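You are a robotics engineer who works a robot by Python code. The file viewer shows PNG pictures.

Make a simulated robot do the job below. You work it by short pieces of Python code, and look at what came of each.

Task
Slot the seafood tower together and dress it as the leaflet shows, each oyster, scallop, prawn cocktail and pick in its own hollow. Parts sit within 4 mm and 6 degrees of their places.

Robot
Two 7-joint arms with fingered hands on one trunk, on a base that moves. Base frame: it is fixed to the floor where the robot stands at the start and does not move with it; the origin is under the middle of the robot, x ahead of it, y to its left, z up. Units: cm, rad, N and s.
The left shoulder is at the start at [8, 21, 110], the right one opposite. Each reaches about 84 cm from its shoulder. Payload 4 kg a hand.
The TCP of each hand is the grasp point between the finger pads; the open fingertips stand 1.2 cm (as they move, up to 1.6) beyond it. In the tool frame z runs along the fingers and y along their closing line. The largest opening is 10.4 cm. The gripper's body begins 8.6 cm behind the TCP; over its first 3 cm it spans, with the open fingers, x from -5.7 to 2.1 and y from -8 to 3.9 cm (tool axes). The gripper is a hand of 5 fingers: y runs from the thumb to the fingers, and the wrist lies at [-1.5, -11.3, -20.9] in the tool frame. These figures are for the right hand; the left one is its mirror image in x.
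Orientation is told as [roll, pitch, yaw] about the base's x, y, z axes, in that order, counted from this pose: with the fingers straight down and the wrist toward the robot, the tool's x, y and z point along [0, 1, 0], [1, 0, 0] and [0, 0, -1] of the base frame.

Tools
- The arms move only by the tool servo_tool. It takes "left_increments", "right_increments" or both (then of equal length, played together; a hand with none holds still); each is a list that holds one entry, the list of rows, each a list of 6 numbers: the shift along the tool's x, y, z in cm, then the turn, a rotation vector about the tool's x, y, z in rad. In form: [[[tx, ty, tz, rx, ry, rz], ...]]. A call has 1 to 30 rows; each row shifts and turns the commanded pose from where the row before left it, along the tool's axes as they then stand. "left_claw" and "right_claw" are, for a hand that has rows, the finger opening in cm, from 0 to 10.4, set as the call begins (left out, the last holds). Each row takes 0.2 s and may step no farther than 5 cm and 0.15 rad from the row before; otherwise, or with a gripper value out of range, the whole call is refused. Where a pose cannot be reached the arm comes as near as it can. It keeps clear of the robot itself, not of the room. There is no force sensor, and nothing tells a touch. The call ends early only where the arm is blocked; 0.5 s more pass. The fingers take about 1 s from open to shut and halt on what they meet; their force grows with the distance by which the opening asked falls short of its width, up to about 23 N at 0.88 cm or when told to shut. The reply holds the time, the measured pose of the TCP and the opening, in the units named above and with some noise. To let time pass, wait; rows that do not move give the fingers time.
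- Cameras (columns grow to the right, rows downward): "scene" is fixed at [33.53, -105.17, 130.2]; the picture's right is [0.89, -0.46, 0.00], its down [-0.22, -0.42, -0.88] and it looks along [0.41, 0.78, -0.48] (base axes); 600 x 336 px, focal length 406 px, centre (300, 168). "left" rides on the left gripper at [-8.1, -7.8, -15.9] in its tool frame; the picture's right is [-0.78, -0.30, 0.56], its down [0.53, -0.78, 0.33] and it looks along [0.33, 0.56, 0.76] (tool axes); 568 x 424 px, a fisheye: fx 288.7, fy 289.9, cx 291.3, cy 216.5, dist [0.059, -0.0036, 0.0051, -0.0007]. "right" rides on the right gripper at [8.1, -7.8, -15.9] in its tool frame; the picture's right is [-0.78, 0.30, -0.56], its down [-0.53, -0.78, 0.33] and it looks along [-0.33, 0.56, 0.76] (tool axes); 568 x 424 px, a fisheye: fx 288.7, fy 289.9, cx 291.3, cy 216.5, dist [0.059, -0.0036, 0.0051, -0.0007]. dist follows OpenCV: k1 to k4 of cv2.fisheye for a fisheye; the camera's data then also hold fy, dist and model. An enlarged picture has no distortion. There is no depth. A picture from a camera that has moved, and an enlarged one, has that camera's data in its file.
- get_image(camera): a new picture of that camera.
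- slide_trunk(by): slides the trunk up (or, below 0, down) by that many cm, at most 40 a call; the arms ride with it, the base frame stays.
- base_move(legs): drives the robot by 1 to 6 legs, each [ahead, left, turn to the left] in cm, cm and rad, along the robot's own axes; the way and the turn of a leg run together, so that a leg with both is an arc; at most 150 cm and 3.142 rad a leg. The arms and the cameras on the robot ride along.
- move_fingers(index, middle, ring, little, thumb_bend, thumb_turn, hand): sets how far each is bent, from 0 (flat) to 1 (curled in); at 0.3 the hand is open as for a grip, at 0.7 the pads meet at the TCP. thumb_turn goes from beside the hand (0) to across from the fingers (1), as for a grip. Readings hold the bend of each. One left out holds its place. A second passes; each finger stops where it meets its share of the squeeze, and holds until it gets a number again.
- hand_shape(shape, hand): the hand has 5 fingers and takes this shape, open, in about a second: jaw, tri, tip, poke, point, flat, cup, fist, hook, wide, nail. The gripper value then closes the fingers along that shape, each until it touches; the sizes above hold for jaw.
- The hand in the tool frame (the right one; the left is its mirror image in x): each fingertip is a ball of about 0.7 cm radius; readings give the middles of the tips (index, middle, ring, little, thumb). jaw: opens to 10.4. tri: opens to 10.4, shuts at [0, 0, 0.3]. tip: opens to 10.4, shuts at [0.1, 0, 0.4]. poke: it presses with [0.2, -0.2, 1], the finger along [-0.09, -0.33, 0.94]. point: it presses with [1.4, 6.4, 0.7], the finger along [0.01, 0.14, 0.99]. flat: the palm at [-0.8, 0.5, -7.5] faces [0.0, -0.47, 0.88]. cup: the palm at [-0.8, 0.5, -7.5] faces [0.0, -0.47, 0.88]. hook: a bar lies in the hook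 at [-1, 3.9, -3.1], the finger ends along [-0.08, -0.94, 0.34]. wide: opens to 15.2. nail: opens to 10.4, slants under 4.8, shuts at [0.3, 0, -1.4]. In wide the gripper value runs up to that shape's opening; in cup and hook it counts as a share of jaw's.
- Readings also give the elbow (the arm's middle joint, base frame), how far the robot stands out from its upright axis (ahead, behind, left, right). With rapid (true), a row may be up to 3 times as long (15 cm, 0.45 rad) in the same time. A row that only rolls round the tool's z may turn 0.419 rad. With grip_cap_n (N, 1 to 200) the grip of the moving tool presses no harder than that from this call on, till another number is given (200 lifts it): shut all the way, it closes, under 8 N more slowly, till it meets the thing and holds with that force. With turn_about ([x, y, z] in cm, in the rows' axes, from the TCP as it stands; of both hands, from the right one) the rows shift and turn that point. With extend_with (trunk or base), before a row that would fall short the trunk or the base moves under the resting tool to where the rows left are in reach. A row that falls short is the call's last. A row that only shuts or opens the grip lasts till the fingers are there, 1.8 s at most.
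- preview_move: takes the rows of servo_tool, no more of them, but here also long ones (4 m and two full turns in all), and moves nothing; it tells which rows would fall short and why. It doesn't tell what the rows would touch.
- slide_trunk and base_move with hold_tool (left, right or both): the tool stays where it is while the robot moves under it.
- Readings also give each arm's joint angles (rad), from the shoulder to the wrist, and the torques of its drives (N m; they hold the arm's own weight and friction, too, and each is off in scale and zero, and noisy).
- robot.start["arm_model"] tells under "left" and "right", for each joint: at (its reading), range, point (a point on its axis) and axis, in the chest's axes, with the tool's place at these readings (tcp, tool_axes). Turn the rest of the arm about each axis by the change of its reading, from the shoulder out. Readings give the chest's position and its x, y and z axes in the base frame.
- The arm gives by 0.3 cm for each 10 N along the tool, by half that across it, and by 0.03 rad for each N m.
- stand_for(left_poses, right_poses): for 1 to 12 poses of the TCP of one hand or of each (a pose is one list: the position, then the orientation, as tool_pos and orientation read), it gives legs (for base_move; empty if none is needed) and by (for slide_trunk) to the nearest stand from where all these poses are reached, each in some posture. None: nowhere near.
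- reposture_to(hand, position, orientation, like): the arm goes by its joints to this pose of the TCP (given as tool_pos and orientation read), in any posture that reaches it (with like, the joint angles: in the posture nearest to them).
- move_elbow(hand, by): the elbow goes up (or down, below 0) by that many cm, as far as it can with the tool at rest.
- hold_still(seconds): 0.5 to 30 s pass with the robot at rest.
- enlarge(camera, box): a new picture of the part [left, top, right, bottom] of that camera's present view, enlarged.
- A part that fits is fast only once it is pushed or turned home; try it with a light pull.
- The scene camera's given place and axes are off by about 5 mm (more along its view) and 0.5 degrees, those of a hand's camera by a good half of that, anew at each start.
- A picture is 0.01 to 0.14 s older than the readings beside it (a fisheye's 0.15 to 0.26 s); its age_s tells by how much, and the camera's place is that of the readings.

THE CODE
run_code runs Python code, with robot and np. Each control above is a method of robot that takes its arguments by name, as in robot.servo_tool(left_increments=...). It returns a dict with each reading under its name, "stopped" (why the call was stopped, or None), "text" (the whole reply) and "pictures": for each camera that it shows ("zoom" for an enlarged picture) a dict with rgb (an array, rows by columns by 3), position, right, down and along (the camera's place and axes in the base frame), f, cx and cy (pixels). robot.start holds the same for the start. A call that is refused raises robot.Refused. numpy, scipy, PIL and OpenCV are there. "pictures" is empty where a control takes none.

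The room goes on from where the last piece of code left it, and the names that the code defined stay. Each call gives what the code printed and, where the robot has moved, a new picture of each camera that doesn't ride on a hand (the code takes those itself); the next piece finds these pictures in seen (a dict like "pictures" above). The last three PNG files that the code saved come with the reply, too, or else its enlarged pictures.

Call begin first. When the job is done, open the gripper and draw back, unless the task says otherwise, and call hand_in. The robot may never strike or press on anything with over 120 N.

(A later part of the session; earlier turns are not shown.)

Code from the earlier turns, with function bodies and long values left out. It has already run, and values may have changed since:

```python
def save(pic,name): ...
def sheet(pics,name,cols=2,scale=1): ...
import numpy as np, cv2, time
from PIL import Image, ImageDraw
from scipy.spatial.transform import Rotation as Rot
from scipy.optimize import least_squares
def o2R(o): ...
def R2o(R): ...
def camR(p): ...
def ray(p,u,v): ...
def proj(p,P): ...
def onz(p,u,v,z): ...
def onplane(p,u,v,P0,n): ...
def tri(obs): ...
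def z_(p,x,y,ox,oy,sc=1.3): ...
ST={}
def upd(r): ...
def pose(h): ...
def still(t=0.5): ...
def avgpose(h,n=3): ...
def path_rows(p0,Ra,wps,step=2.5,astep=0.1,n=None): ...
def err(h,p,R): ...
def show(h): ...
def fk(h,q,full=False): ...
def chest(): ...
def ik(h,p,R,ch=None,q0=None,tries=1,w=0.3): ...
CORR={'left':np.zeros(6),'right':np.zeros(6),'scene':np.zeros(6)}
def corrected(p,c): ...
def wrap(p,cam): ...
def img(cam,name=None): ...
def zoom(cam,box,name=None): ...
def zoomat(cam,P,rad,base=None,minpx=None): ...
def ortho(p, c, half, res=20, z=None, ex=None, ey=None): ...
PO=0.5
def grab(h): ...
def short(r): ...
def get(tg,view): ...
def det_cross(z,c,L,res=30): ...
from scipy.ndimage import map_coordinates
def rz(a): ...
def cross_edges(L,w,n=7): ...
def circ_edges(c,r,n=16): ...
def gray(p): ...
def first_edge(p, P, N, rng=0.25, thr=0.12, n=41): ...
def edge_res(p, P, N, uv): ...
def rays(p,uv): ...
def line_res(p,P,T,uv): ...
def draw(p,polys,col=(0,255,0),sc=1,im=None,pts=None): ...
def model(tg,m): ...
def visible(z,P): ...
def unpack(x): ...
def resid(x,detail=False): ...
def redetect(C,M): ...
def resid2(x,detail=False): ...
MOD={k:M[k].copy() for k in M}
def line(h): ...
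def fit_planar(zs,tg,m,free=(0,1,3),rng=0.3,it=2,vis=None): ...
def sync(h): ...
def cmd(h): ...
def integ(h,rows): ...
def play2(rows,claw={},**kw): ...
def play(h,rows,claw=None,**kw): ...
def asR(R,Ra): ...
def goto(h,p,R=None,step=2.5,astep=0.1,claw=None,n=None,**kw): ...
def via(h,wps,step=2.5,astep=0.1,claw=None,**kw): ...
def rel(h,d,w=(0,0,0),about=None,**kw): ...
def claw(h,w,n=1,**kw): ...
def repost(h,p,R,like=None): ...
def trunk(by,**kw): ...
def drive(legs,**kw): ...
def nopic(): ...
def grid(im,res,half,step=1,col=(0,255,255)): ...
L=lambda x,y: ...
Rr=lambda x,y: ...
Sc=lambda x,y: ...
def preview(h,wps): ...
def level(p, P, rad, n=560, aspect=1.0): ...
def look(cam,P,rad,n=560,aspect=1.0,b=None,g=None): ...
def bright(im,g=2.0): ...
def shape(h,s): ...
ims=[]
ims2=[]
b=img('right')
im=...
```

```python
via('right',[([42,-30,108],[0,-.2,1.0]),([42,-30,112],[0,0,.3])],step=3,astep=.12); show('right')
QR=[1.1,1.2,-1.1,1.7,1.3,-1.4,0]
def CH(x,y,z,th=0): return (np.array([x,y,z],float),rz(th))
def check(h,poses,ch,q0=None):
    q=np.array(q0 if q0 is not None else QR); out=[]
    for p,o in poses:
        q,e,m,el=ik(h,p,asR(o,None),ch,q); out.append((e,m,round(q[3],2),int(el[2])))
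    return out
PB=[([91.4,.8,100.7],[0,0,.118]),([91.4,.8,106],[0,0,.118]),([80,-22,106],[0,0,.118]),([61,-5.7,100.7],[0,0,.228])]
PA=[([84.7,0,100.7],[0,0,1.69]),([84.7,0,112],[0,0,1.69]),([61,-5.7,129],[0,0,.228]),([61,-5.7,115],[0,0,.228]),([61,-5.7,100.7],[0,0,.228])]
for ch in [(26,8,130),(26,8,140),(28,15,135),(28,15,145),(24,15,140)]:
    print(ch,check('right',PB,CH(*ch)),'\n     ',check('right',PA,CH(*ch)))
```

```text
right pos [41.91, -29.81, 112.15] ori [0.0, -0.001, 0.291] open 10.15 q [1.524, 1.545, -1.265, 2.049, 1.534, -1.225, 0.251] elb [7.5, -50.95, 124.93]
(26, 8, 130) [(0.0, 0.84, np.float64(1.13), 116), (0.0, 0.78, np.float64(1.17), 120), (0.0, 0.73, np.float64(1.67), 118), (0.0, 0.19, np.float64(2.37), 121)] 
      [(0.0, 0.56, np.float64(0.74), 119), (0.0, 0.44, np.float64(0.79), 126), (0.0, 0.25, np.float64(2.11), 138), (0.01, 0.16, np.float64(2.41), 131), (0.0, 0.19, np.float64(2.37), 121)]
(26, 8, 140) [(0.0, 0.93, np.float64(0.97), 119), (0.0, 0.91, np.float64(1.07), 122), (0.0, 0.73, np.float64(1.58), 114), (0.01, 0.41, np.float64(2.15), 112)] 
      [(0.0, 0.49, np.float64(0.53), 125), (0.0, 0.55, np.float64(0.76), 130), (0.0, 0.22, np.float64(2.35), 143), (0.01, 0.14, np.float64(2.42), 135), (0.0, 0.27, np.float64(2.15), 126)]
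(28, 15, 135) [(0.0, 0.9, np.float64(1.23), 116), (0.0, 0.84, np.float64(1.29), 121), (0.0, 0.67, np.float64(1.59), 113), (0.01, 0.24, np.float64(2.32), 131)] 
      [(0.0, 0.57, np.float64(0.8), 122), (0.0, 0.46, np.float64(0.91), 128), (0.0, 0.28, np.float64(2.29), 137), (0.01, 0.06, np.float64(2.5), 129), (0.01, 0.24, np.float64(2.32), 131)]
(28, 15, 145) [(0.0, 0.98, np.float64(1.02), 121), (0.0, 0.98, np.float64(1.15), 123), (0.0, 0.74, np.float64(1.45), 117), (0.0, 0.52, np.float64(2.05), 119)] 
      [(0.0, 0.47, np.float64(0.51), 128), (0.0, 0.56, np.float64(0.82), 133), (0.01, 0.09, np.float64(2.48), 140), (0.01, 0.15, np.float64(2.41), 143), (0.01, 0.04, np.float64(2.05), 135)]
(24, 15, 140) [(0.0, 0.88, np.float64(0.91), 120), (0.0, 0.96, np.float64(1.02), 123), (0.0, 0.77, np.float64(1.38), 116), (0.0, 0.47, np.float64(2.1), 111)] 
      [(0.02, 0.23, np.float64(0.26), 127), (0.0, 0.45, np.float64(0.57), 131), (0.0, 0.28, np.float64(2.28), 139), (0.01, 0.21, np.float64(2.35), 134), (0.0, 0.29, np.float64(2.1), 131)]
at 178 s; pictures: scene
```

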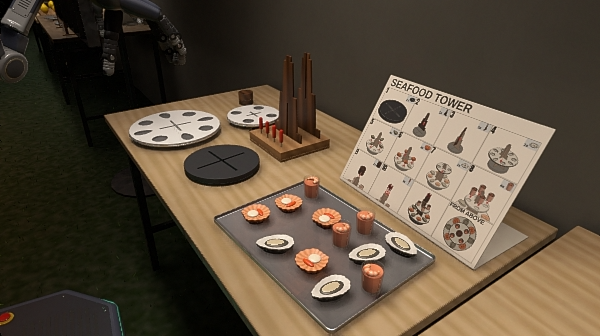

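```python
trunk(6); drive([[23,6,0]]); show('left'); show('right'); print(ST['stands out'])
goto('right',[66,-20,110],[0,0,.3]); goto('left',[68,22,108],[0,-.1,-.7],astep=.12); still()
for cam in('left','right','scene'):
    z=zoomat(cam,MOD['base'][:3],9 if cam!='scene' else 5); m,e,n=fit_planar([z],'base',MOD['base'],rng=.4); print(cam,(m-MOD['base'])[[0,1,3]],e,n)
sheet([img('left'),img('right')],'a.png',2)
```

```text
trunk None  [0.21, -0.04, 132.14]
drive None  [22.88, 6.3, -0.001]
left pos [67.93, 41.11, 113.96] ori [0.001, -0.297, -0.292] open 10.38 q [1.253, 0.607, -0.581, 1.991, 1.019, -1.607, -0.393] elb [34.89, 42.59, 106.08]
right pos [64.86, -23.9, 118.12] ori [0.001, 0.005, 0.296] open 10.15 q [1.524, 1.55, -1.262, 2.047, 1.543, -1.225, 0.248] elb [30.3, -45.42, 130.94]
[52.2, 27.0, 46.3, 57.4]
left [-0.132 -0.07   0.   ] 0.017642676333515656 68
right [-0.041 -0.123  0.001] 0.008424323224015762 68
scene [ 0.    -0.001  0.001] 0.004836719797385314 68
at 188 s; pictures: scene, a.png
```

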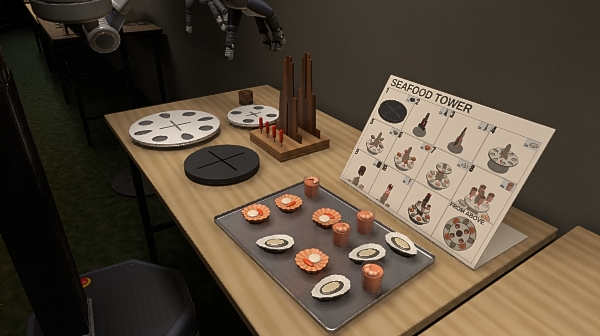

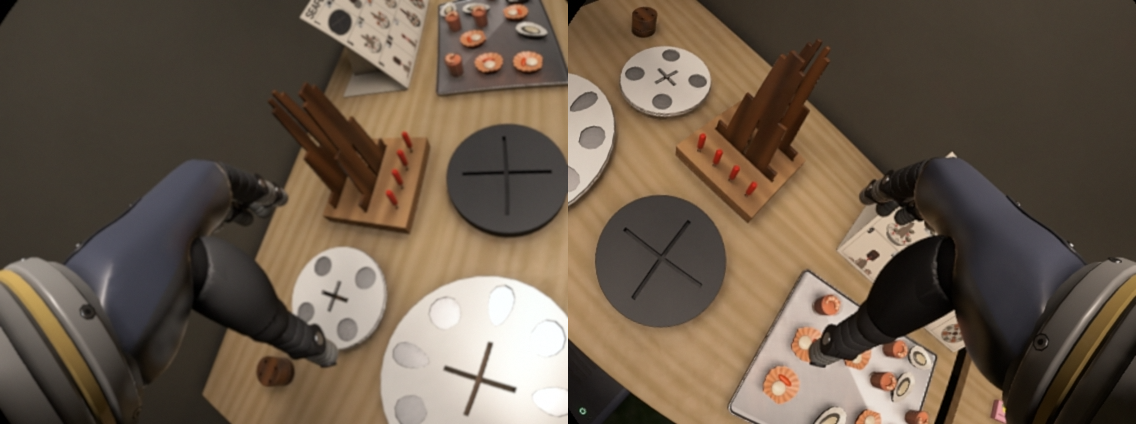

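```python
lib8=r'''
UP=dict(w0=7.5,h1=4.95,w1=5.2,h2=15.4,w2=4.35,w3=2.78,h3=25.35,w4=2.15,w5=1.25,h4=26.9,t=0.3,s=0.35,hs=13.15,hb=0.0,w6=1.25)
def up_poly(kind,U=None):
    U=U or UP; r=[(U['w0'],U['hb']),(U['w0'],U['h1']),(U['w1'],U['h1']),(U['w2'],U['h2']),(U['w3'],U['h2']),(U['w4'],U['h3']),(U['w6'],U['h3']),(U['w5'],U['h4'])]
    l=[(-a,b) for a,b in r[::-1]]; s=U['s']
    if kind=='B': return np.array(r+[(s,U['h4']),(s,U['hs']),(-s,U['hs']),(-s,U['h4'])]+l)
    return np.array(r+l+[(-s,U['hb']),(-s,U['hs']),(s,U['hs']),(s,U['hb'])])
# local frame: x normal, y width, z up
def pR(x): return rz(x[5])@Rot.from_rotvec([x[3],x[4],0]).as_matrix()
def up_lines(kind,x,U=None):
    U=U or UP; pl=up_poly(kind,U); out=[]
    for s in(1,-1):
        Q=np.c_[np.full(len(pl),s*U['t']),pl]; out.append(np.r_[Q,Q[:1]]@pR(x).T+x[:3])
    return out
def up_samples(kind,x,campos,sp=0.6):
    pl=up_poly(kind); c=pR(x).T@(campos-x[:3]); S=[]; fs=np.sign(c[0])
    for i in range(len(pl)):
        a,b=pl[i],pl[(i+1)%len(pl)]; Ln=np.linalg.norm(b-a); d=(b-a)/Ln; nrm=np.array([d[1],-d[0]])
        if abs(a[0])<0.5 and abs(b[0])<0.5 and (c[1:]-a)@nrm>0: continue
        for t in (np.arange(max(1,int((Ln-.4)/sp)))+.5)/max(1,int((Ln-.4)/sp)):
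            t=(0.2+t*(Ln-.4))/Ln; q=a+t*(b-a); side=-fs if (c[1:]-q)@nrm>0 else fs
            S.append((i,t,side))
    return np.array(S)
def up_pts(kind,x,S,U=None):
    U=U or UP; pl=up_poly(kind,U); i=S[:,0].astype(int); a=pl[i]; b=pl[(i+1)%len(pl)]; q=a+S[:,1:2]*(b-a); d=(b-a)/np.linalg.norm(b-a,axis=1)[:,None]
    R=pR(x); return np.c_[S[:,2]*U['t'],q]@R.T+x[:3], np.c_[0*d[:,0],d]@R.T, q
def colimg(p):
    if 'c' not in p: p['c']=cv2.GaussianBlur(np.sqrt(p['rgb'].astype(np.float32)+2),(0,0),0.9)
    return p['c']
def find_edges(p,P,T,rng,minG=0.25):
    c=colimg(p); H,W=c.shape[:2]; uv=proj(p,P); tv=proj(p,P+0.05*T)-uv; tv/=np.linalg.norm(tv,axis=1)[:,None]; nv=np.c_[-tv[:,1],tv[:,0]]
    z=(P-p['position'])@p['along']; px=np.maximum(rng*p['f']/z,3); t=np.linspace(-1,1,41)
    I=0
    for o in(-2,0,2):
        Q=uv[:,None,:]+o*tv[:,None,:]+(t[None,:]*px[:,None])[...,None]*nv[:,None,:]
        I=I+np.stack([map_coordinates(c[...,k],[Q[...,1]-PO,Q[...,0]-PO],order=1,mode='nearest') for k in range(3)],-1)/3
    G=np.linalg.norm(np.gradient(I,axis=1),axis=2)/(px[:,None]/20); Gw=G*(1-0.4*t**2)
    k=Gw.argmax(1); ok=(k>1)&(k<39)&(G[np.arange(len(k)),k]>minG)&(uv[:,0]>px+2)&(uv[:,1]>px+2)&(uv[:,0]<W-px-2)&(uv[:,1]<H-px-2)
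    kk=np.zeros(len(k))
    for i in range(len(k)):
        a=max(0,k[i]-4); b=min(41,k[i]+5); w=np.maximum(G[i,a:b]-0.7*G[i,k[i]],0); kk[i]=(w*np.arange(a,b)).sum()/max(w.sum(),1e-9)
    return uv+((kk/20-1)*px)[:,None]*nv, ok
def up_fit(kind,x,zs,rngs=(.4,.25,.15),sel=None,keys=(),prior=None):
    x=np.array(x,float); U=dict(UP); x0=x.copy()
    for rng in rngs:
        ob=[]
        for z in zs:
            S=up_samples(kind,x,z['position']); P,T,q=up_pts(kind,x,S,U); uv,ok=find_edges(z,P,T,rng)
            if sel is not None: ok&=sel(z,P,q)
            if ok.sum(): ob.append((z,S[ok],uv[ok]))
        def f(v):
            V=dict(U); V.update(zip(keys,v[6:])); r=[]
            for z,S,uv in ob:
                P,T,q=up_pts(kind,v[:6],S,V); r.append(line_res(z,P,T,uv))
            r.append((v[:6]-x0)*(np.array([.005,.005,.005,.05,.05,.05]) if prior is None else np.array(prior)))
            return np.concatenate(r)
        o=least_squares(f,np.r_[x,[U[k] for k in keys]],loss='cauchy',f_scale=rng/5); x=o.x[:6]; U.update(zip(keys,o.x[6:]))
    r=o.fun[:-6]; print(' fit',kind,x.round(3),np.round(x[3:],4).tolist(),'med %.3f'%np.median(np.abs(r)),'in %.2f'%(np.abs(r)<.05).mean(),[len(b[1]) for b in ob])
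    return (x,U) if keys else x
'''
open('lib8.py','w').write(lib8); exec(lib8)
UC=[87,.5,90]; ZL=zoomat('left',UC,14); ZR=zoomat('right',UC,14); ZS=zoom('scene',[195,45,405,163])
xA=up_fit('A',[84.5,0.02,75.75,0,0.02,.118],[ZL,ZR,ZS],sel=lambda z,P,q:q[:,1]>2.6)
keys=['w0','w1','h2','w2','w3','h3','w4','w5','w6','h4','t']
xA,U=up_fit('A',xA,[ZL,ZR,ZS],rngs=(.2,.15),sel=lambda z,P,q:q[:,1]>2.6,keys=keys); print({k:round(float(v),2) for k,v in U.items()})
xB=up_fit('B',[91.4,0.85,75.75,0,0.0,.118],[ZL,ZR,ZS],sel=lambda z,P,q:(q[:,1]>2.6)&((z['cam']=='scene')|(q[:,0]*(1 if z['cam']=='left' else -1)>0)))
ims=[]
for z in(ZL,ZR):
    z2=dict(z); z2['rgb']=bright(z['rgb'],1.6); ims.append(draw(z2,up_lines('B',xB),(255,255,0),1.4,im=draw(z2,up_lines('A',xA,U),sc=1.4)))
sheet(ims,'a.png',2)
```

```text
fit A [84.287 -0.14  75.672 -0.001  0.023  0.118] [-0.0011, 0.0233, 0.1178] med 0.021 in 0.75 [86, 95, 99]
 fit A [84.281 -0.135 75.666 -0.001  0.023  0.117] [-0.0007, 0.0235, 0.1175] med 0.018 in 0.82 [82, 91, 97]
{'w0': 7.43, 'h1': 4.95, 'w1': 5.24, 'h2': 15.48, 'w2': 4.35, 'w3': 2.81, 'h3': 25.92, 'w4': 2.13, 'w5': 4777.43, 'h4': 26.88, 't': 0.27, 's': 0.35, 'hs': 13.15, 'hb': 0.0, 'w6': 227.91}
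 fit B [91.181  0.688 75.761  0.001  0.003  0.114] [0.0005, 0.0027, 0.1143] med 0.022 in 0.79 [58, 55, 100]
at 188 s; pictures: a.png
```

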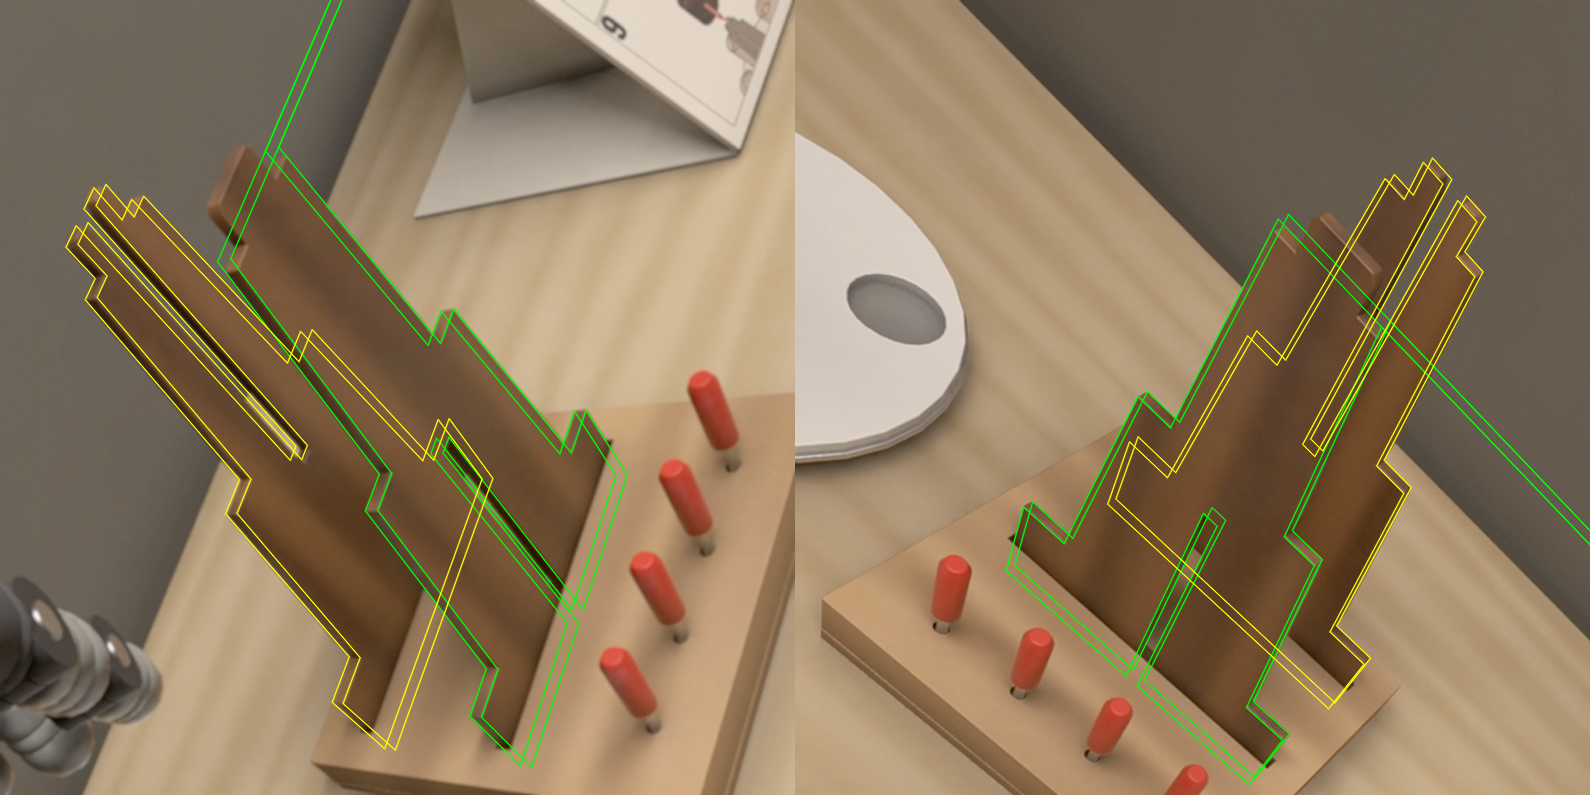

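```python
UP.update(w0=7.45,w1=5.22,h2=15.45,w3=2.8,w4=2.14)
shape('right','tri'); claw('right',3.4)
gB=xB[:3]+pR(xB)@[0,0,24.85]; print(gB)
via('right',[([70,-15,113],[0,0,.116]),(gB+[0,0,9],None)],step=2.5); still(); show('right'); print(err('right',*cmd('right')))
goto('right',gB+[0,0,3.8],step=1.5); still(); print(err('right',*cmd('right')))
def tips(h): 
    p,R=cmd(h); return p+np.array(ST[h+'_fingertips'])@R.T
def views(P,rad,cams=('left','right','scene'),n=520,name='a.png',lines=None,pts=None,g=1.6,aspect=1):
    out=[]
    for c in cams:
        q=look(c,P,rad,n,aspect,g=g)
        if lines is not None or pts is not None: q['rgb']=draw(q,lines or [],pts=pts)
        out.append(q)
    sheet(out,name,len(out)); return out
V=views(gB+[0,0,2],6,pts=tips('right')[[0,1,4]])
```

```text
[ 91.248   0.683 100.611]
right pos [91.31, 0.7, 109.69] ori [-0.003, -0.005, 0.113] open 3.44 q [0.243, 1.482, -1.466, 1.012, 1.014, -1.105, 0.742] elb [59.27, -24.16, 129.05]
(array([-0.062, -0.017, -0.079]), array([0.002, 0.005, 0.003]))
(array([ 0.168, -0.007, -0.029]), array([0.002, 0.005, 0.003]))
at 196 s; pictures: scene, a.png
```

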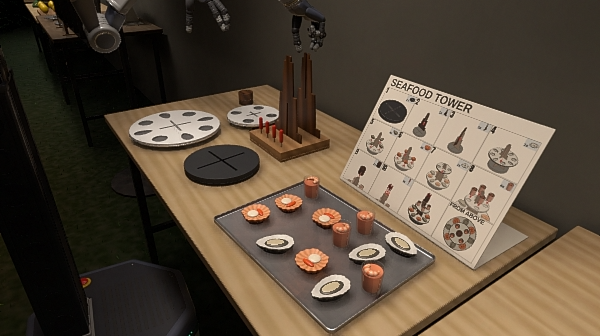

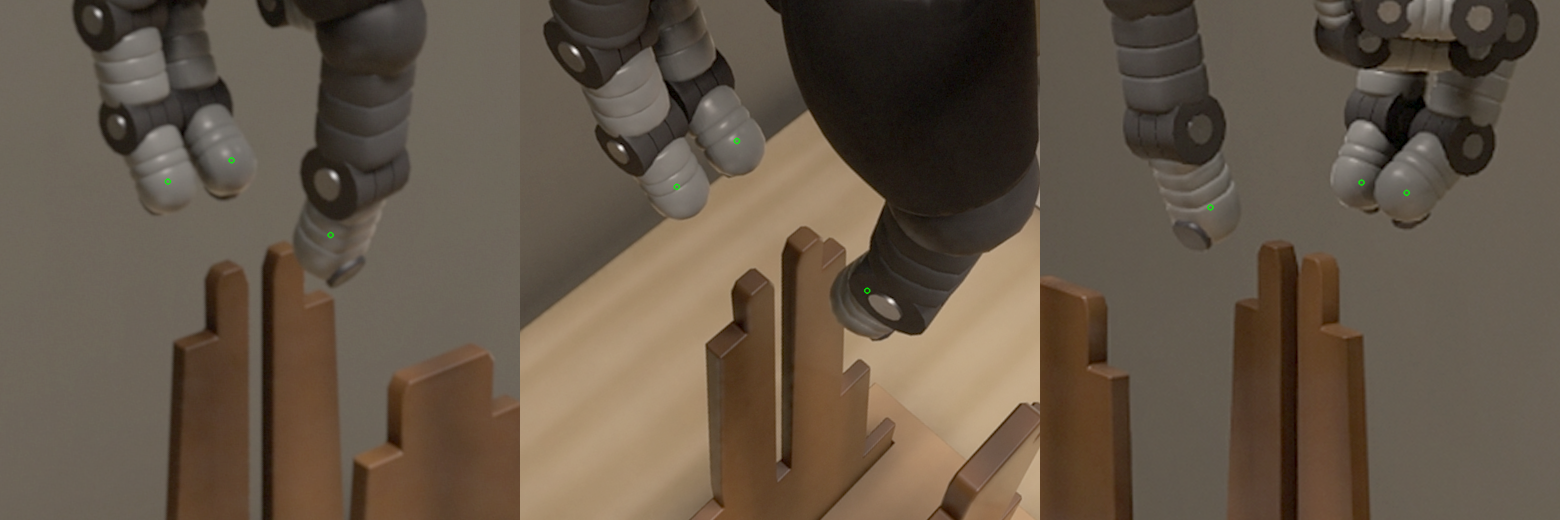

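```python
goto('right',gB,step=1.0); claw('right',1.6); 
print(claw('right',0,grip_cap_n=7)); still(); print(claw('right',0,grip_cap_n=16)); still()
print(ST['right_opening'],ST['right_fingertips'],err('right',*cmd('right')))
V=views(gB+[0,0,1],6,pts=tips('right')[[0,1,4]])
```

```text
0.25
0.18
0.15 [[0.8, 0.76, 0.47], [-0.92, 0.75, 0.42], [-2.52, -0.39, -6.6], [-3.69, -0.56, -7.12], [-0.01, -0.83, 0.27]] (array([-0.022, -0.077,  0.041]), array([0.002, 0.005, 0.003]))
at 202 s; pictures: scene, a.png
```

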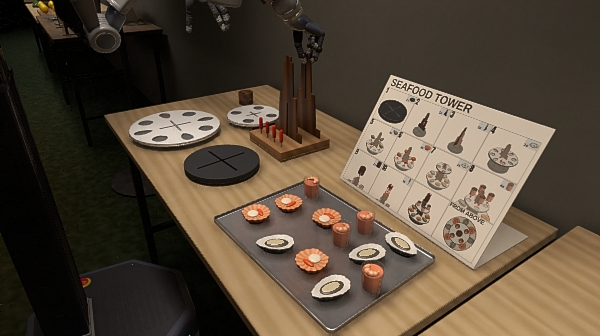

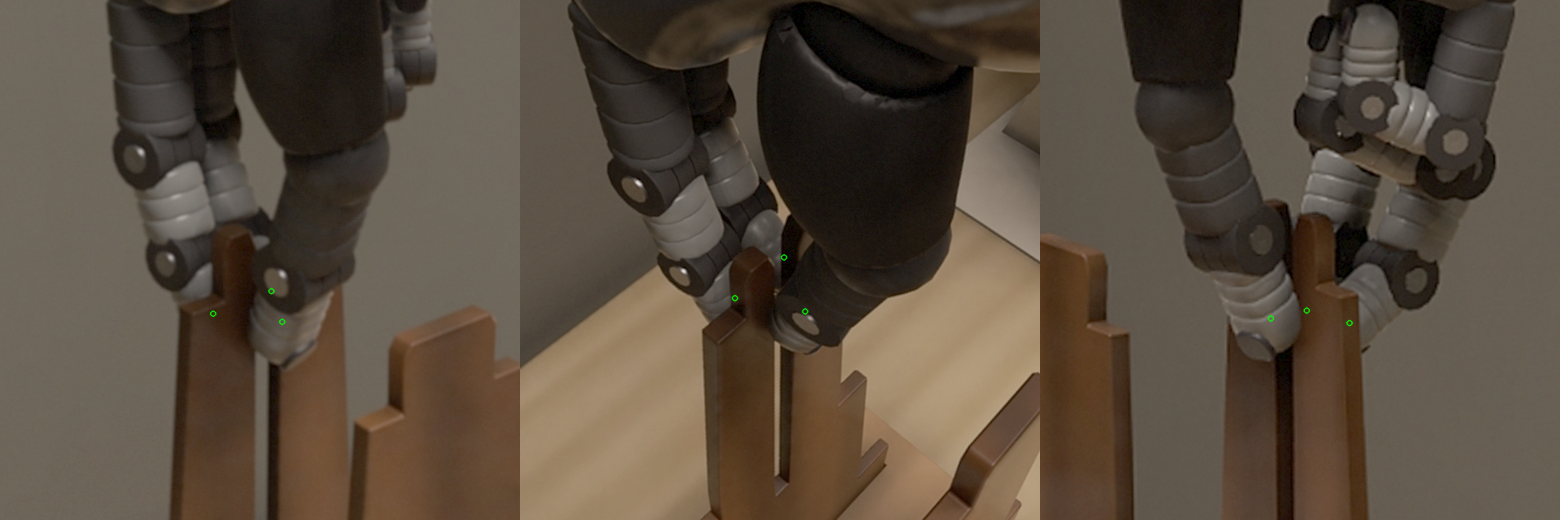

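```python
rel('right',[0,0,1.0],step=0.25); still(); print(err('right',*cmd('right')),ST['right_opening'])
rel('right',[0,0,5.0],step=0.5); still(); print(err('right',*cmd('right')),ST['right_opening'])
V=views([90,0.5,93],18,n=520)
```

```text
(array([-0.082,  0.003, -0.189]), array([0.002, 0.006, 0.003])) 0.17
(array([ 0.018,  0.093, -0.079]), array([0.002, 0.005, 0.003])) 0.16
at 207 s; pictures: scene, a.png
```

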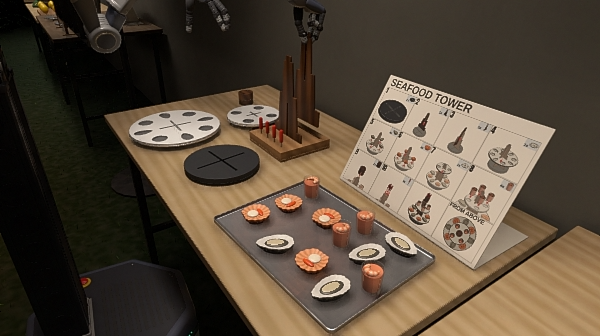

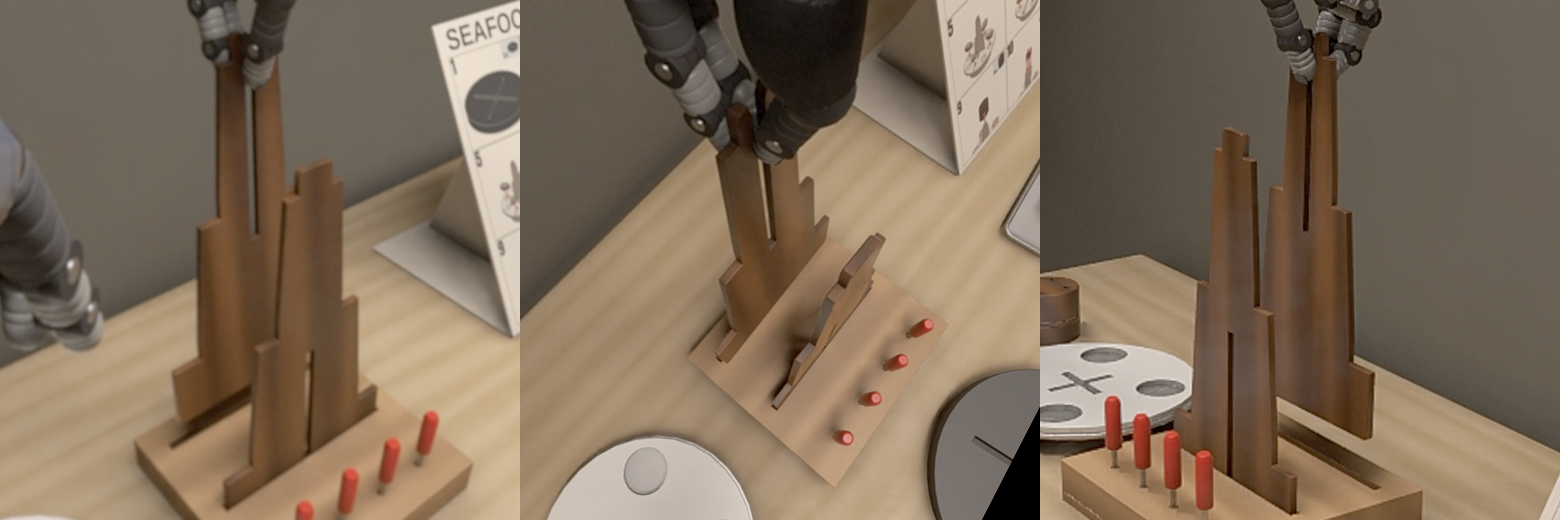

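```python
goto('left',[62,30,108],[0,-.1,-.7]); trunk(13.5); print(ST['trunk travel left (down, up)']); show('right')
p,R=cmd('right'); 
wp=[([p[0],p[1],129.5],None),([68,-4,129.5],[0,0,.2]),([62,-5.7,118],[0,0,.228]),([61.1,-5.7,108],None)]
preview('right',wp)
```

```text
trunk None  [23.42, 6.12, 145.54]
[-83.2, 0.8]
right pos [91.34, 0.67, 120.05] ori [-0.003, -0.005, 0.113] open 0.1 q [0.241, 1.44, -1.506, 1.002, 0.99, -1.051, 0.763] elb [59.12, -24.01, 141.29]
right preview: every row is in reach
at 211 s; pictures: scene
```

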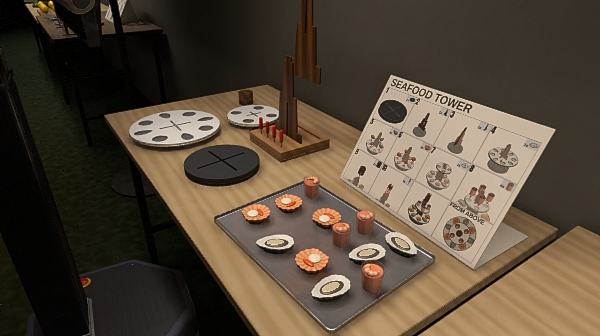

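```python
via('right',wp[:1],step=1.5); still()
via('right',wp[1:],step=1.5); still(); show('right'); print(err('right',*cmd('right')))
wl=[([62,22,100],[0,-.3,-.8]),([63,14,92],[0,-.35,-.9])]
if preview('left',wl): via('left',wl)
still(); show('left')
V=views([61,-5.7,90],19,n=520)
```

```text
right pos [61.0, -5.76, 108.1] ori [0.002, -0.002, 0.231] open 0.1 q [0.99, 1.129, -2.149, 2.121, 0.244, -1.131, 1.316] elb [44.6, -38.9, 133.92]
(array([ 0.1 ,  0.06, -0.1 ]), array([-0.002,  0.001, -0.003]))
left preview: every row is in reach
left pos [62.87, 13.71, 92.08] ori [-0.008, -0.348, -0.894] open 10.38 q [1.354, -0.33, -0.853, 1.382, 0.824, -1.159, -1.785] elb [27.04, 16.43, 117.52]
at 225 s; pictures: scene, a.png
```

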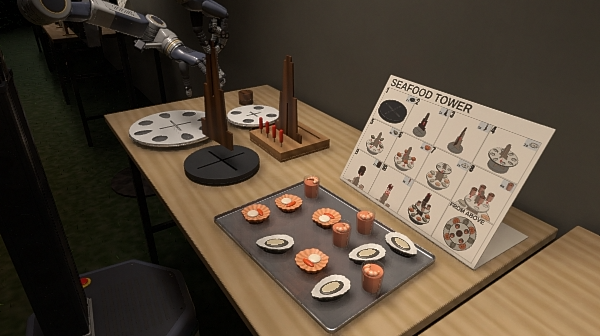

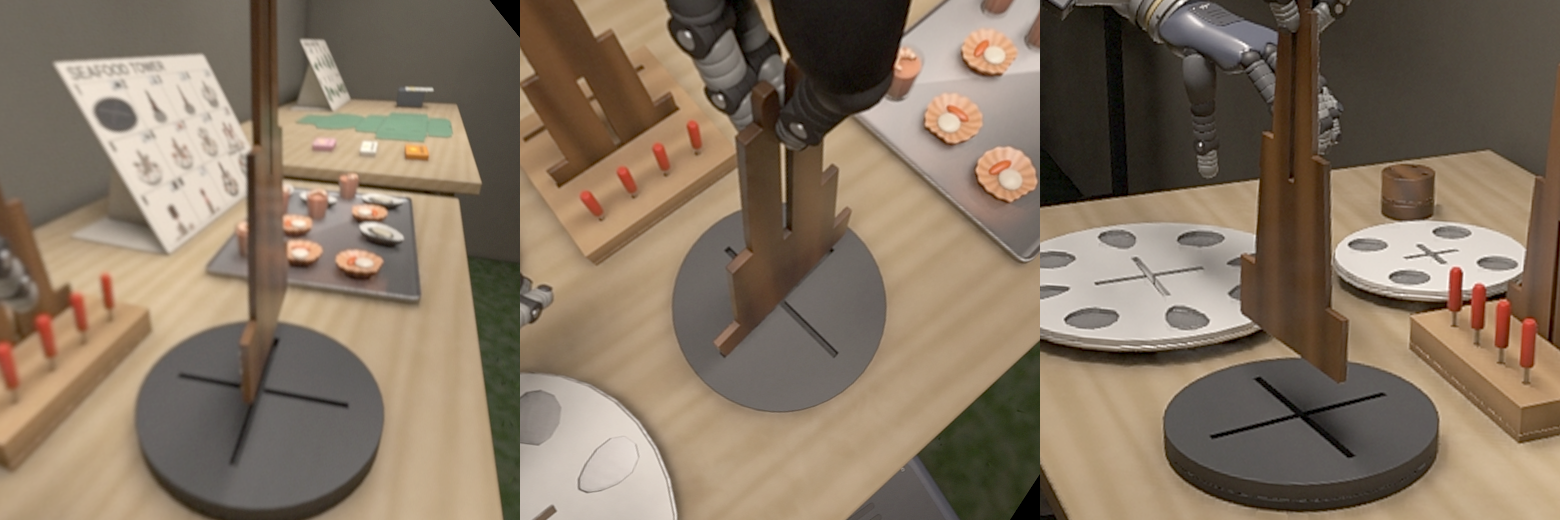

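```python
lib9=r'''
def anchor(zs,tg='base',mask=None,rng=0.3):
    # refine the common pose of the pictures zs (same camera, same moment) against a known planar part
    if zs[0]['cam']=='scene': return zs
    P,N=model(tg,MOD[tg]); c=np.zeros(6); c0=CORR[zs[0]['cam']]
    for it in range(2):
        z=corrected(zs[0],c0+c); uv,ok,off=first_edge(z,P,N,rng)
        if mask is not None: ok&=mask(z,P)
        def f(v): return np.r_[edge_res(corrected(zs[0],c0+v),P[ok],N[ok],uv[ok]),v/np.array([.05,.05,.05,.001,.001,.001])*0.012]
        o=least_squares(f,c,loss='cauchy',f_scale=0.025,x_scale=[.05,.05,.05,.001,.001,.001]); c=o.x
    print(' anchor',zs[0]['cam'],c[:3].round(2),(c[3:]*1000).round(1),'med %.3f'%np.median(np.abs(o.fun[:-6])),ok.sum())
    return [corrected(z,c0+c) for z in zs]
def occl(kind,x,grow=6):
    def m(z,P):
        M=np.zeros(z['rgb'].shape[:2],np.uint8); Ls=up_lines(kind,x); uv=[proj(z,l) for l in Ls]
        for u in uv: cv2.fillPoly(M,[np.clip(u,-5000,5000).astype(np.int32)],1)
        for i in range(len(uv[0])-1): cv2.fillPoly(M,[np.clip(np.array([uv[0][i],uv[0][i+1],uv[1][i+1],uv[1][i]]),-5000,5000).astype(np.int32)],1)
        M=cv2.dilate(M,np.ones((2*grow+1,2*grow+1),np.uint8)); q=proj(z,P)
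        return map_coordinates(M,[q[:,1],q[:,0]],order=0,mode='constant')==0
    return m
def over(z,lines,sc=1,g=1.6,col=(0,255,0)):
    z2=dict(z); z2['rgb']=bright(z['rgb'],g); return draw(z2,lines,col,sc)
def moved(x,Ta,Tb):
    W=Tb[1]@Ta[1].T; p=Tb[0]+W@(x[:3]-Ta[0]); R=W@pR(x); yaw=x[5]+Rot.from_matrix(W).as_rotvec()[2]
    for _ in range(4): rv=Rot.from_matrix(rz(-yaw)@R).as_rotvec(); yaw+=rv[2]
    return np.r_[p,rv[0],rv[1],yaw]
def place(h,x,xt,**kw):
    # move hand h so that the held part goes from pose x to pose xt
    p,R=cmd(h); W=pR(xt)@pR(x).T; return goto(h,xt[:3]+W@(p-x[:3]),W@R,**kw)
'''
open('lib9.py','w').write(lib9); exec(lib9)
def shots(x,cams=('left','right','scene'),low=6,rad=11):
    Z=[]
    for c in cams:
        b=img(c); cb=MOD['base'][:3]
        if c=='scene': zs=[zoomat(c,cb+[0,0,3],5,b),zoomat(c,x[:3]+[0,0,14],13,b)]
        else: zs=[zoomat(c,cb+[0,0,1.5],9.5,b),zoomat(c,x[:3]+[0,0,12],11,b)]
        Z.append([z for z in zs if z is not None])
    return Z
x=moved(xB,(gB,o2R([0,0,.116])),cmd('right')); print(x)
Z=shots(x); Z=[anchor(zs,mask=occl('B',x,12)) for zs in Z]
selB=lambda z,P,q:(q[:,1]<22)
x=up_fit('B',x,sum(Z,[]),rngs=(.9,.6,.3,.15),sel=selB)
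x,U=up_fit('B',x,sum(Z,[]),rngs=(.3,.15),sel=selB,keys=['hb','w0','t']); print(U)
sheet([over(z[1],up_lines('B',x,U)) for z in Z],'a.png',3)
```

```text
[61.033 -5.702 83.15   0.001  0.003  0.226]
 anchor left [ 0.03 -0.    0.06] [ 1.  -0.3  0.4] med 0.014 62
 anchor right [-0.    0.04  0.15] [-1.4  1.3  1.3] med 0.004 36
 fit B [60.269 -5.862 83.236  0.002  0.022  0.26 ] [0.0024, 0.0218, 0.2599] med 0.021 in 0.78 [54, 103, 76, 107, 41, 91]
 fit B [60.238 -5.858 83.222  0.002  0.024  0.258] [0.002, 0.0237, 0.2582] med 0.018 in 0.88 [54, 103, 78, 108, 41, 91]
{'w0': np.float64(7.385528750998559), 'h1': 4.95, 'w1': 5.22, 'h2': 15.45, 'w2': 4.35, 'w3': 2.8, 'h3': 25.35, 'w4': 2.14, 'w5': 1.25, 'h4': 26.9, 't': np.float64(0.27922322866029264), 's': 0.35, 'hs': 13.15, 'hb': np.float64(0.030817540425331635), 'w6': 1.25}
at 225 s; pictures: a.png
```

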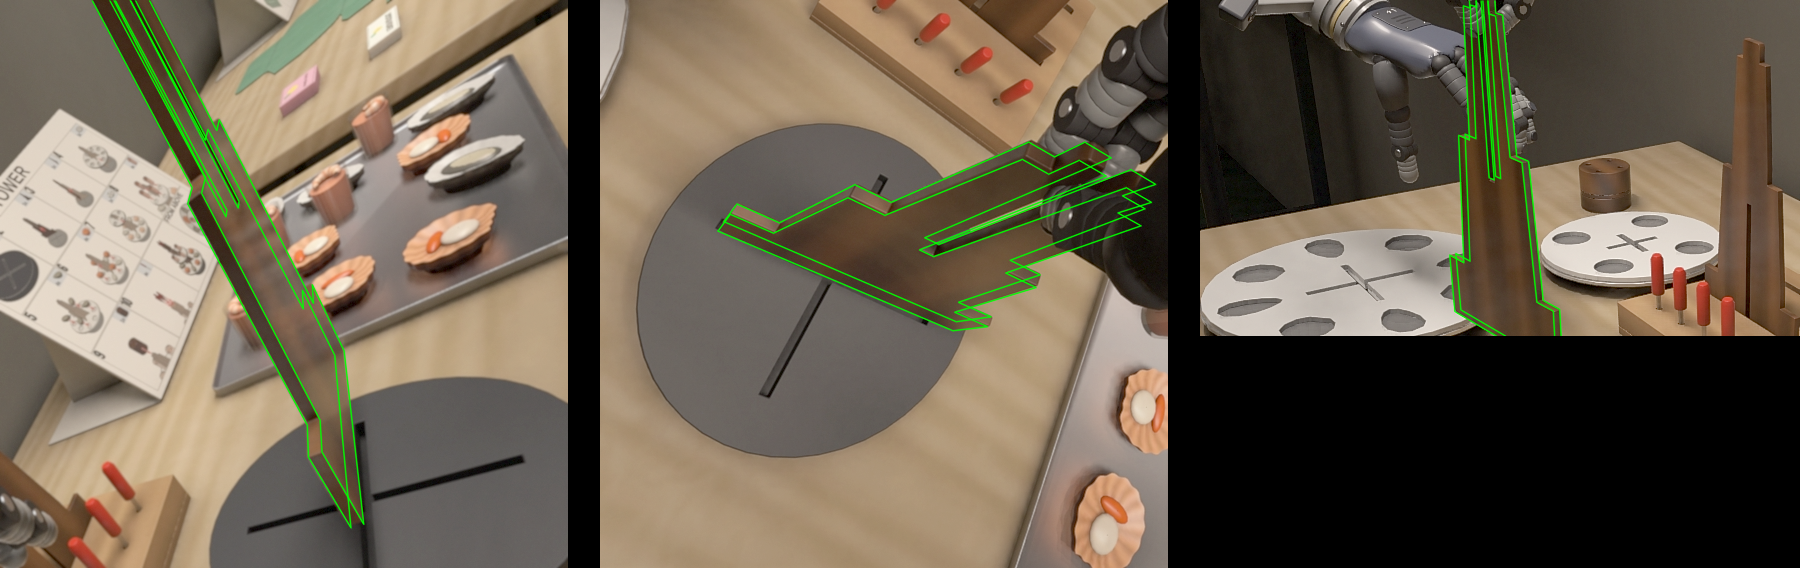

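```python
UP.update(w0=7.42,t=0.285)
BC=MOD['base'][:3].copy(); BY=MOD['base'][3]
def measure(kind,x,sel,rngs=(.4,.25,.15),extra=None,cams=('left','right','scene')):
    still(); Z=shots(x,cams)
    m1=occl(kind,x,10); mk=m1 if extra is None else (lambda z,P:m1(z,P)&extra(z,P))
    Z=[anchor(zs,mask=mk) for zs in Z]
    return up_fit(kind,x,sum(Z,[]),rngs=rngs,sel=sel),Z
xt=np.r_[BC+[0,0,.6],0,0,BY]
place('right',x,xt,step=1.0); x,Z=measure('B',xt,selB); print('err',x-xt)
place('right',x,xt-[0,0,.3,0,0,0],n=2); xt[2]-=.3; x,Z=measure('B',xt,selB,(.25,.15)); print('err',x-xt)
sheet([over(z[0],up_lines('B',x)) for z in Z],'a.png',3)
```

```text
anchor left [ 0.02 -0.05  0.1 ] [-0.  -0.   0.8] med 0.010 33
 anchor right [ 0.06 -0.11 -0.05] [0.6 1.  0.9] med 0.005 24
 fit B [60.765 -5.742 78.152 -0.002  0.014  0.234] [-0.0017, 0.0143, 0.2336] med 0.020 in 0.81 [72, 96, 94, 111, 59, 95]
err [-0.325 -0.037  0.19  -0.002  0.014  0.006]
 anchor left [ 0.02 -0.02  0.09] [ 0.4 -0.  -0. ] med 0.010 30
 anchor right [-0.   -0.06 -0.04] [ 1.  -0.4  0. ] med 0.003 24
 fit B [61.102 -5.506 77.543  0.01  -0.     0.219] [0.01, -0.0005, 0.2186] med 0.032 in 0.64 [76, 95, 94, 109, 50, 85]
err [ 0.012  0.199 -0.119  0.01  -0.    -0.009]
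at 229 s; pictures: scene, a.png
```

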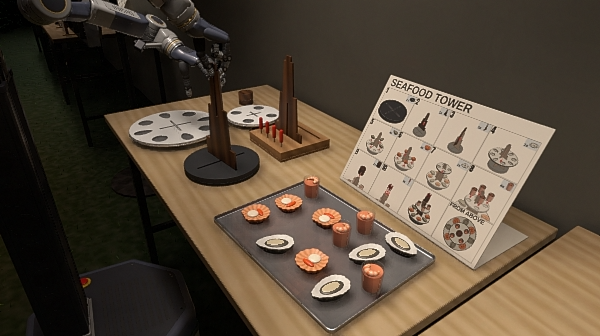

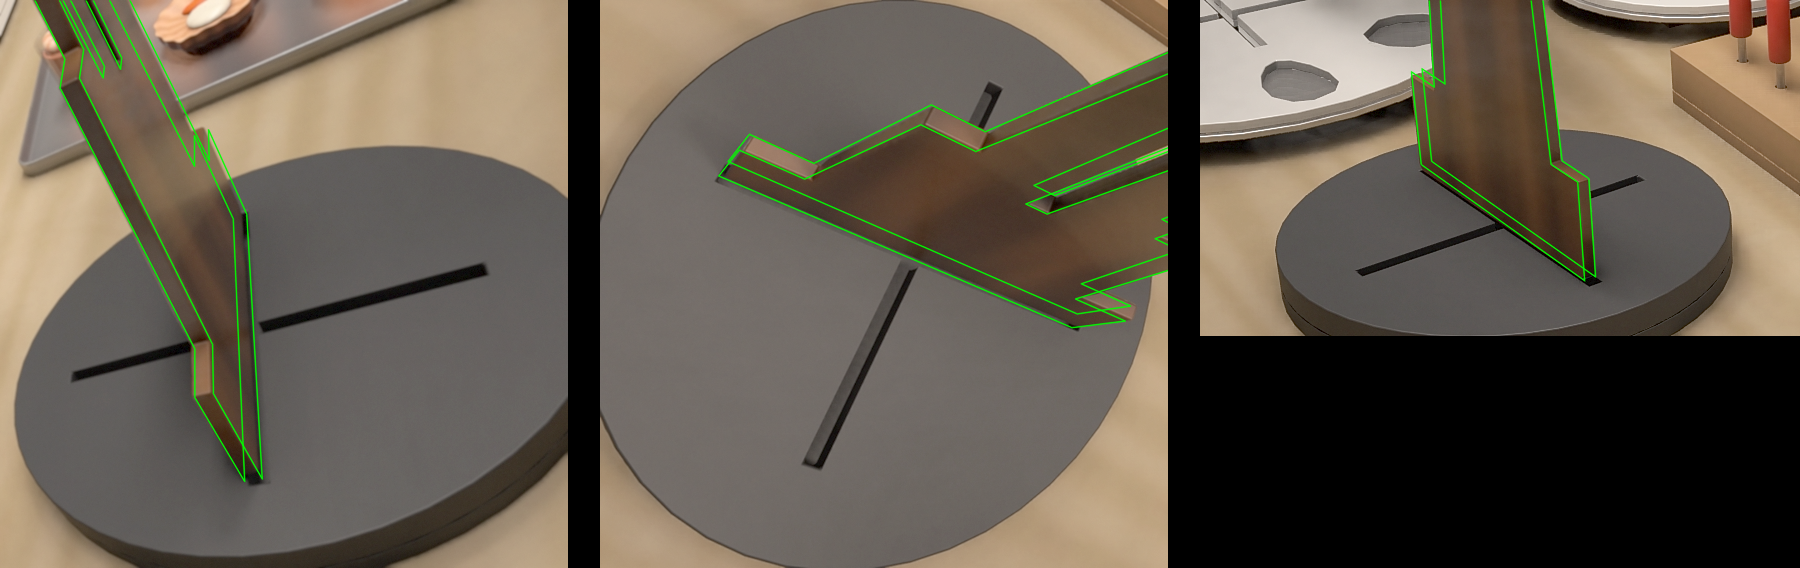

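```python
x,Z=measure('B',xt+[0,0,.2,0,0,0],selB,(.6,.4,.25,.15)); print('err',x-xt)
ims=[]
for cam,sg in(('left',1),('right',1),('scene',-1),('left',-1),('right',-1),('scene',1)):
    q=look(cam,BC+rz(BY)@[0,sg*7,0.5],2.0,420,.8,g=2.0); ims.append(q)
sheet(ims,'a.png',3)
```

```text
anchor left [ 0.02 -0.05  0.1 ] [-0.1 -0.   0.6] med 0.011 33
 anchor right [-0.   -0.06 -0.04] [ 0.9 -0.2  0.2] med 0.004 23
 fit B [61.053 -5.866 77.392 -0.005  0.004  0.223] [-0.0052, 0.0045, 0.2226] med 0.018 in 0.89 [77, 95, 96, 112, 60, 87]
err [-0.037 -0.161 -0.27  -0.005  0.004 -0.005]
at 229 s; pictures: scene, a.png
```

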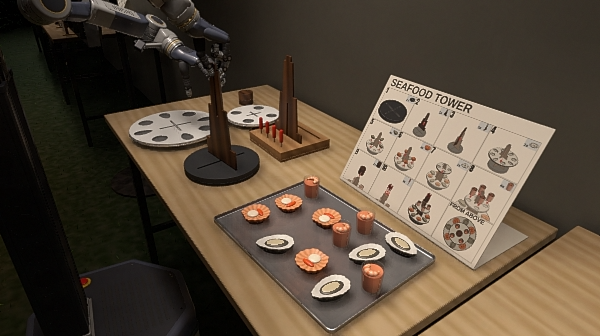

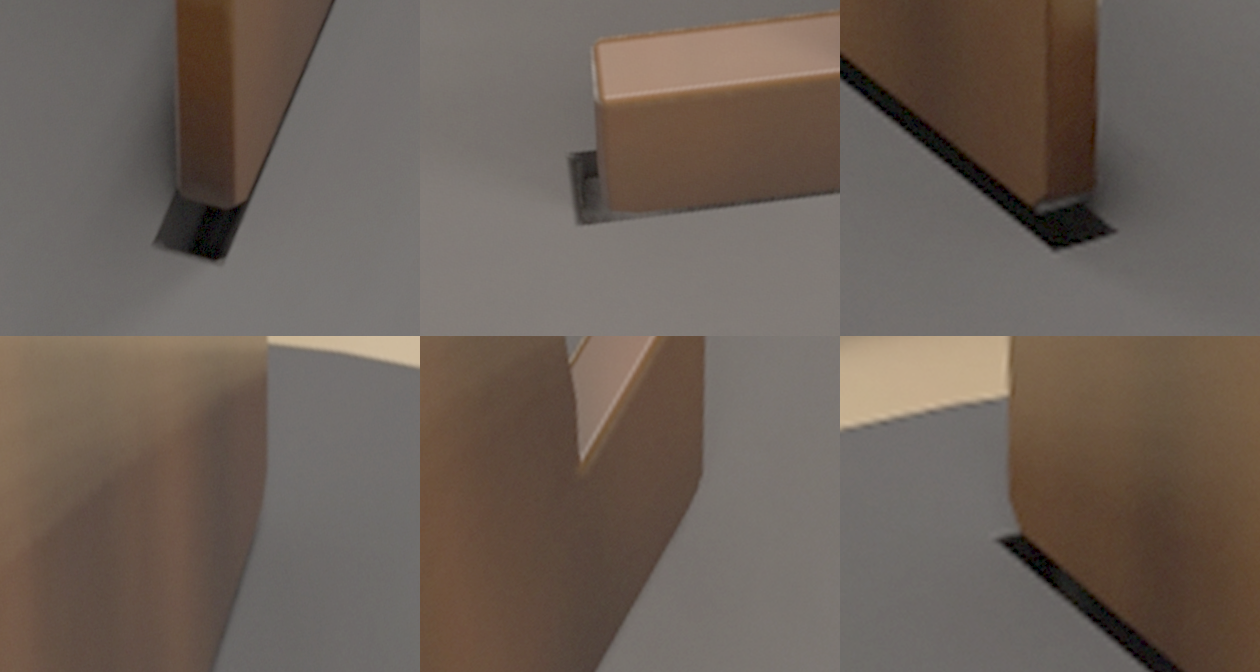

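```python
rel('right',rz(BY)@[0.06,0.1,0],n=1); rel('right',[0,0,-.5],step=.17)
x,Z=measure('B',np.r_[BC+[0,0,-.4],0,0,BY],lambda z,P,q:(q[:,1]<22)&(P[:,2]>77.6),(.6,.4,.25,.15)); print('err',x-np.r_[BC,0,0,BY],err('right',*cmd('right')))
ims=[]
for cam,sg in(('left',1),('right',1),('scene',-1)):
    q=look(cam,BC+rz(BY)@[0,sg*7,0.5],2.0,420,.8,g=2.0); ims.append(q)
sheet(ims,'a.png',3)
```

```text
anchor left [ 0.   -0.01  0.06] [ 0.1 -0.2 -0.3] med 0.012 30
 anchor right [-0.04 -0.05 -0.11] [ 0.6 -1.2  0.3] med 0.004 22
 fit B [61.119 -5.825 77.027 -0.011  0.002  0.236] [-0.011, 0.0019, 0.2356] med 0.011 in 0.89 [52, 78, 72, 86, 38, 83]
err [ 0.029 -0.12  -0.336 -0.011  0.002  0.008] (array([ 0.099, -0.013, -0.169]), array([ 0.002, -0.003, -0.003]))
at 231 s; pictures: scene, a.png
```

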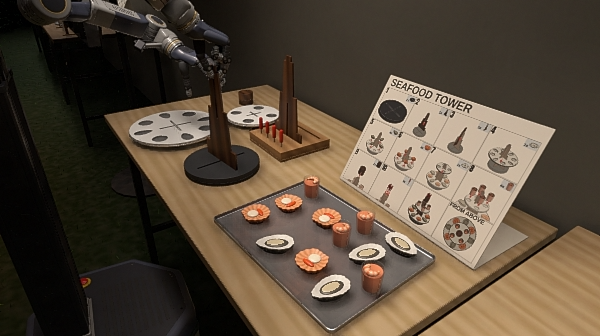

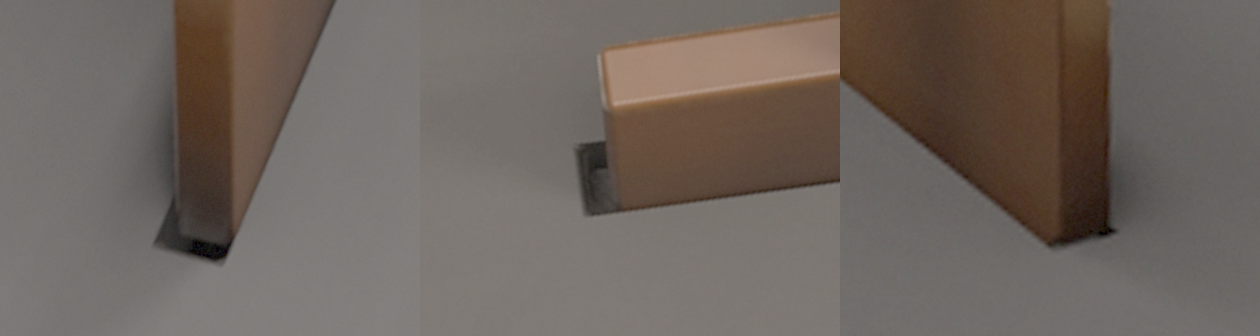

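```python
selIn=lambda z,P,q:(q[:,1]<22)&(P[:,2]>77.6)
def qmeas(kind,x,sel,rngs=(.5,.3,.15),cams=('left','right','scene')):
    still(); return up_fit(kind,x,sum(shots(x,cams),[]),rngs=rngs,sel=sel)
rel('right',rz(BY)@[0,-.15,0],n=1)
for i in range(4):
    rel('right',[0,0,-.35],step=.18); z0=x[2]; x=qmeas('B',x-[0,0,.18,0,0,0],selIn); print(z0-x[2],err('right',*cmd('right'))[0],ST['right_fingertips'][4],ST['right_joint torques'])
    if z0-x[2]<0.12: break
nopic()
```

```text
fit B [61.073 -5.602 76.711  0.007  0.001  0.222] [0.0074, 0.0013, 0.2215] med 0.025 in 0.80 [54, 76, 73, 85, 37, 83]
0.3156849830980093 [ 0.183 -0.01  -0.179] [0.0, -0.8, 0.36] [-0.57, 9.77, 3.24, 3.49, -1.06, 0.03, -0.35]
 fit B [61.064 -5.614 76.366  0.005  0.     0.221] [0.0046, 0.0004, 0.2213] med 0.016 in 0.91 [53, 74, 72, 83, 36, 81]
0.345292259031865 [ 0.093 -0.07  -0.149] [0.0, -0.8, 0.36] [-0.59, 9.34, 2.89, 3.51, -1.07, 0.04, -0.37]
 fit B [61.049 -5.612 76.057  0.004 -0.001  0.226] [0.0037, -0.0007, 0.2259] med 0.019 in 0.85 [55, 75, 72, 83, 37, 81]
0.3087157224560002 [ 0.203 -0.11  -0.149] [0.0, -0.8, 0.36] [-0.34, 9.82, 3.0, 3.41, -1.03, 0.07, -0.37]
 fit B [61.062 -5.695 75.97   0.001  0.002  0.229] [0.001, 0.0024, 0.2295] med 0.016 in 0.78 [56, 79, 71, 81, 38, 82]
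0.08710277727651317 [ 0.153 -0.12  -0.299] [0.0, -0.8, 0.36] [-0.27, 9.39, 2.17, 2.53, -0.37, -0.12, -0.44]
at 237 s; pictures: scene, none.png
```

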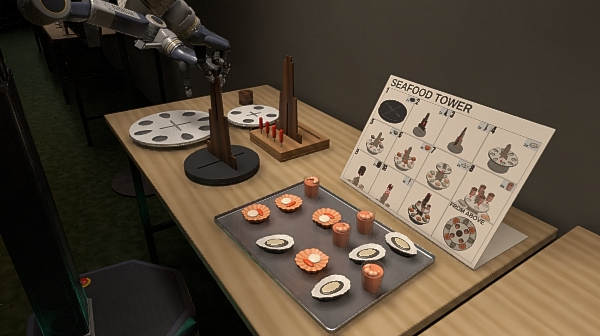

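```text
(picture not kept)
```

```python
def jac(h):
    q=np.array(ST[h+'_joint angles']); p,R=fk(h,q); J=np.zeros((6,7)); c,C=chest()
    for i in range(7):
        d=q.copy(); d[i]+=1e-4; a,B=fk(h,d); J[:3,i]=C@(a-p)/1e-4/100; J[3:,i]=C@Rot.from_matrix(B@R.T).as_rotvec()/1e-4
    return J
def tq(h): return np.array(ST[h+'_joint torques'],float)
def force(h,t0):
    J=jac(h)[:3]; w=np.array([.3,.3,.3,.5,1,1,1])
    return -np.linalg.lstsq(J.T*w[:,None],(tq(h)-t0)*w,rcond=None)[0]
t0=np.array([-0.34, 9.82, 3.0, 3.41, -1.03, 0.07, -0.37]); print(force('right',t0))
rel('right',[0,0,-.2],n=2); x=qmeas('B',x,selIn); print(force('right',t0))
rel('right',[0,0,.3],n=2); claw('right',1.2); claw('right',3.0); rel('right',[0,0,7],step=1.5)
xBs,Z=measure('B',x,lambda z,P,q:P[:,2]>77.6,(.5,.3,.15))
V=views([61,-5.7,90],19,n=460)
```

```text
[1.209 0.488 3.638]
 fit B [61.065 -5.689 75.966  0.001  0.006  0.23 ] [0.0008, 0.0055, 0.2296] med 0.015 in 0.86 [55, 78, 71, 82, 38, 82]
[1.594 0.367 6.235]
 anchor left [-0.   -0.01  0.04] [-0.1 -0.1 -0.3] med 0.012 28
 anchor right [-0.01  0.02  0.05] [ 0.1 -0.3 -0.5] med 0.005 23
 fit B [61.079 -5.612 75.961  0.001 -0.001  0.23 ] [0.0012, -0.0006, 0.2304] med 0.015 in 0.85 [55, 101, 92, 107, 38, 102]
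at 243 s; pictures: scene, a.png
```

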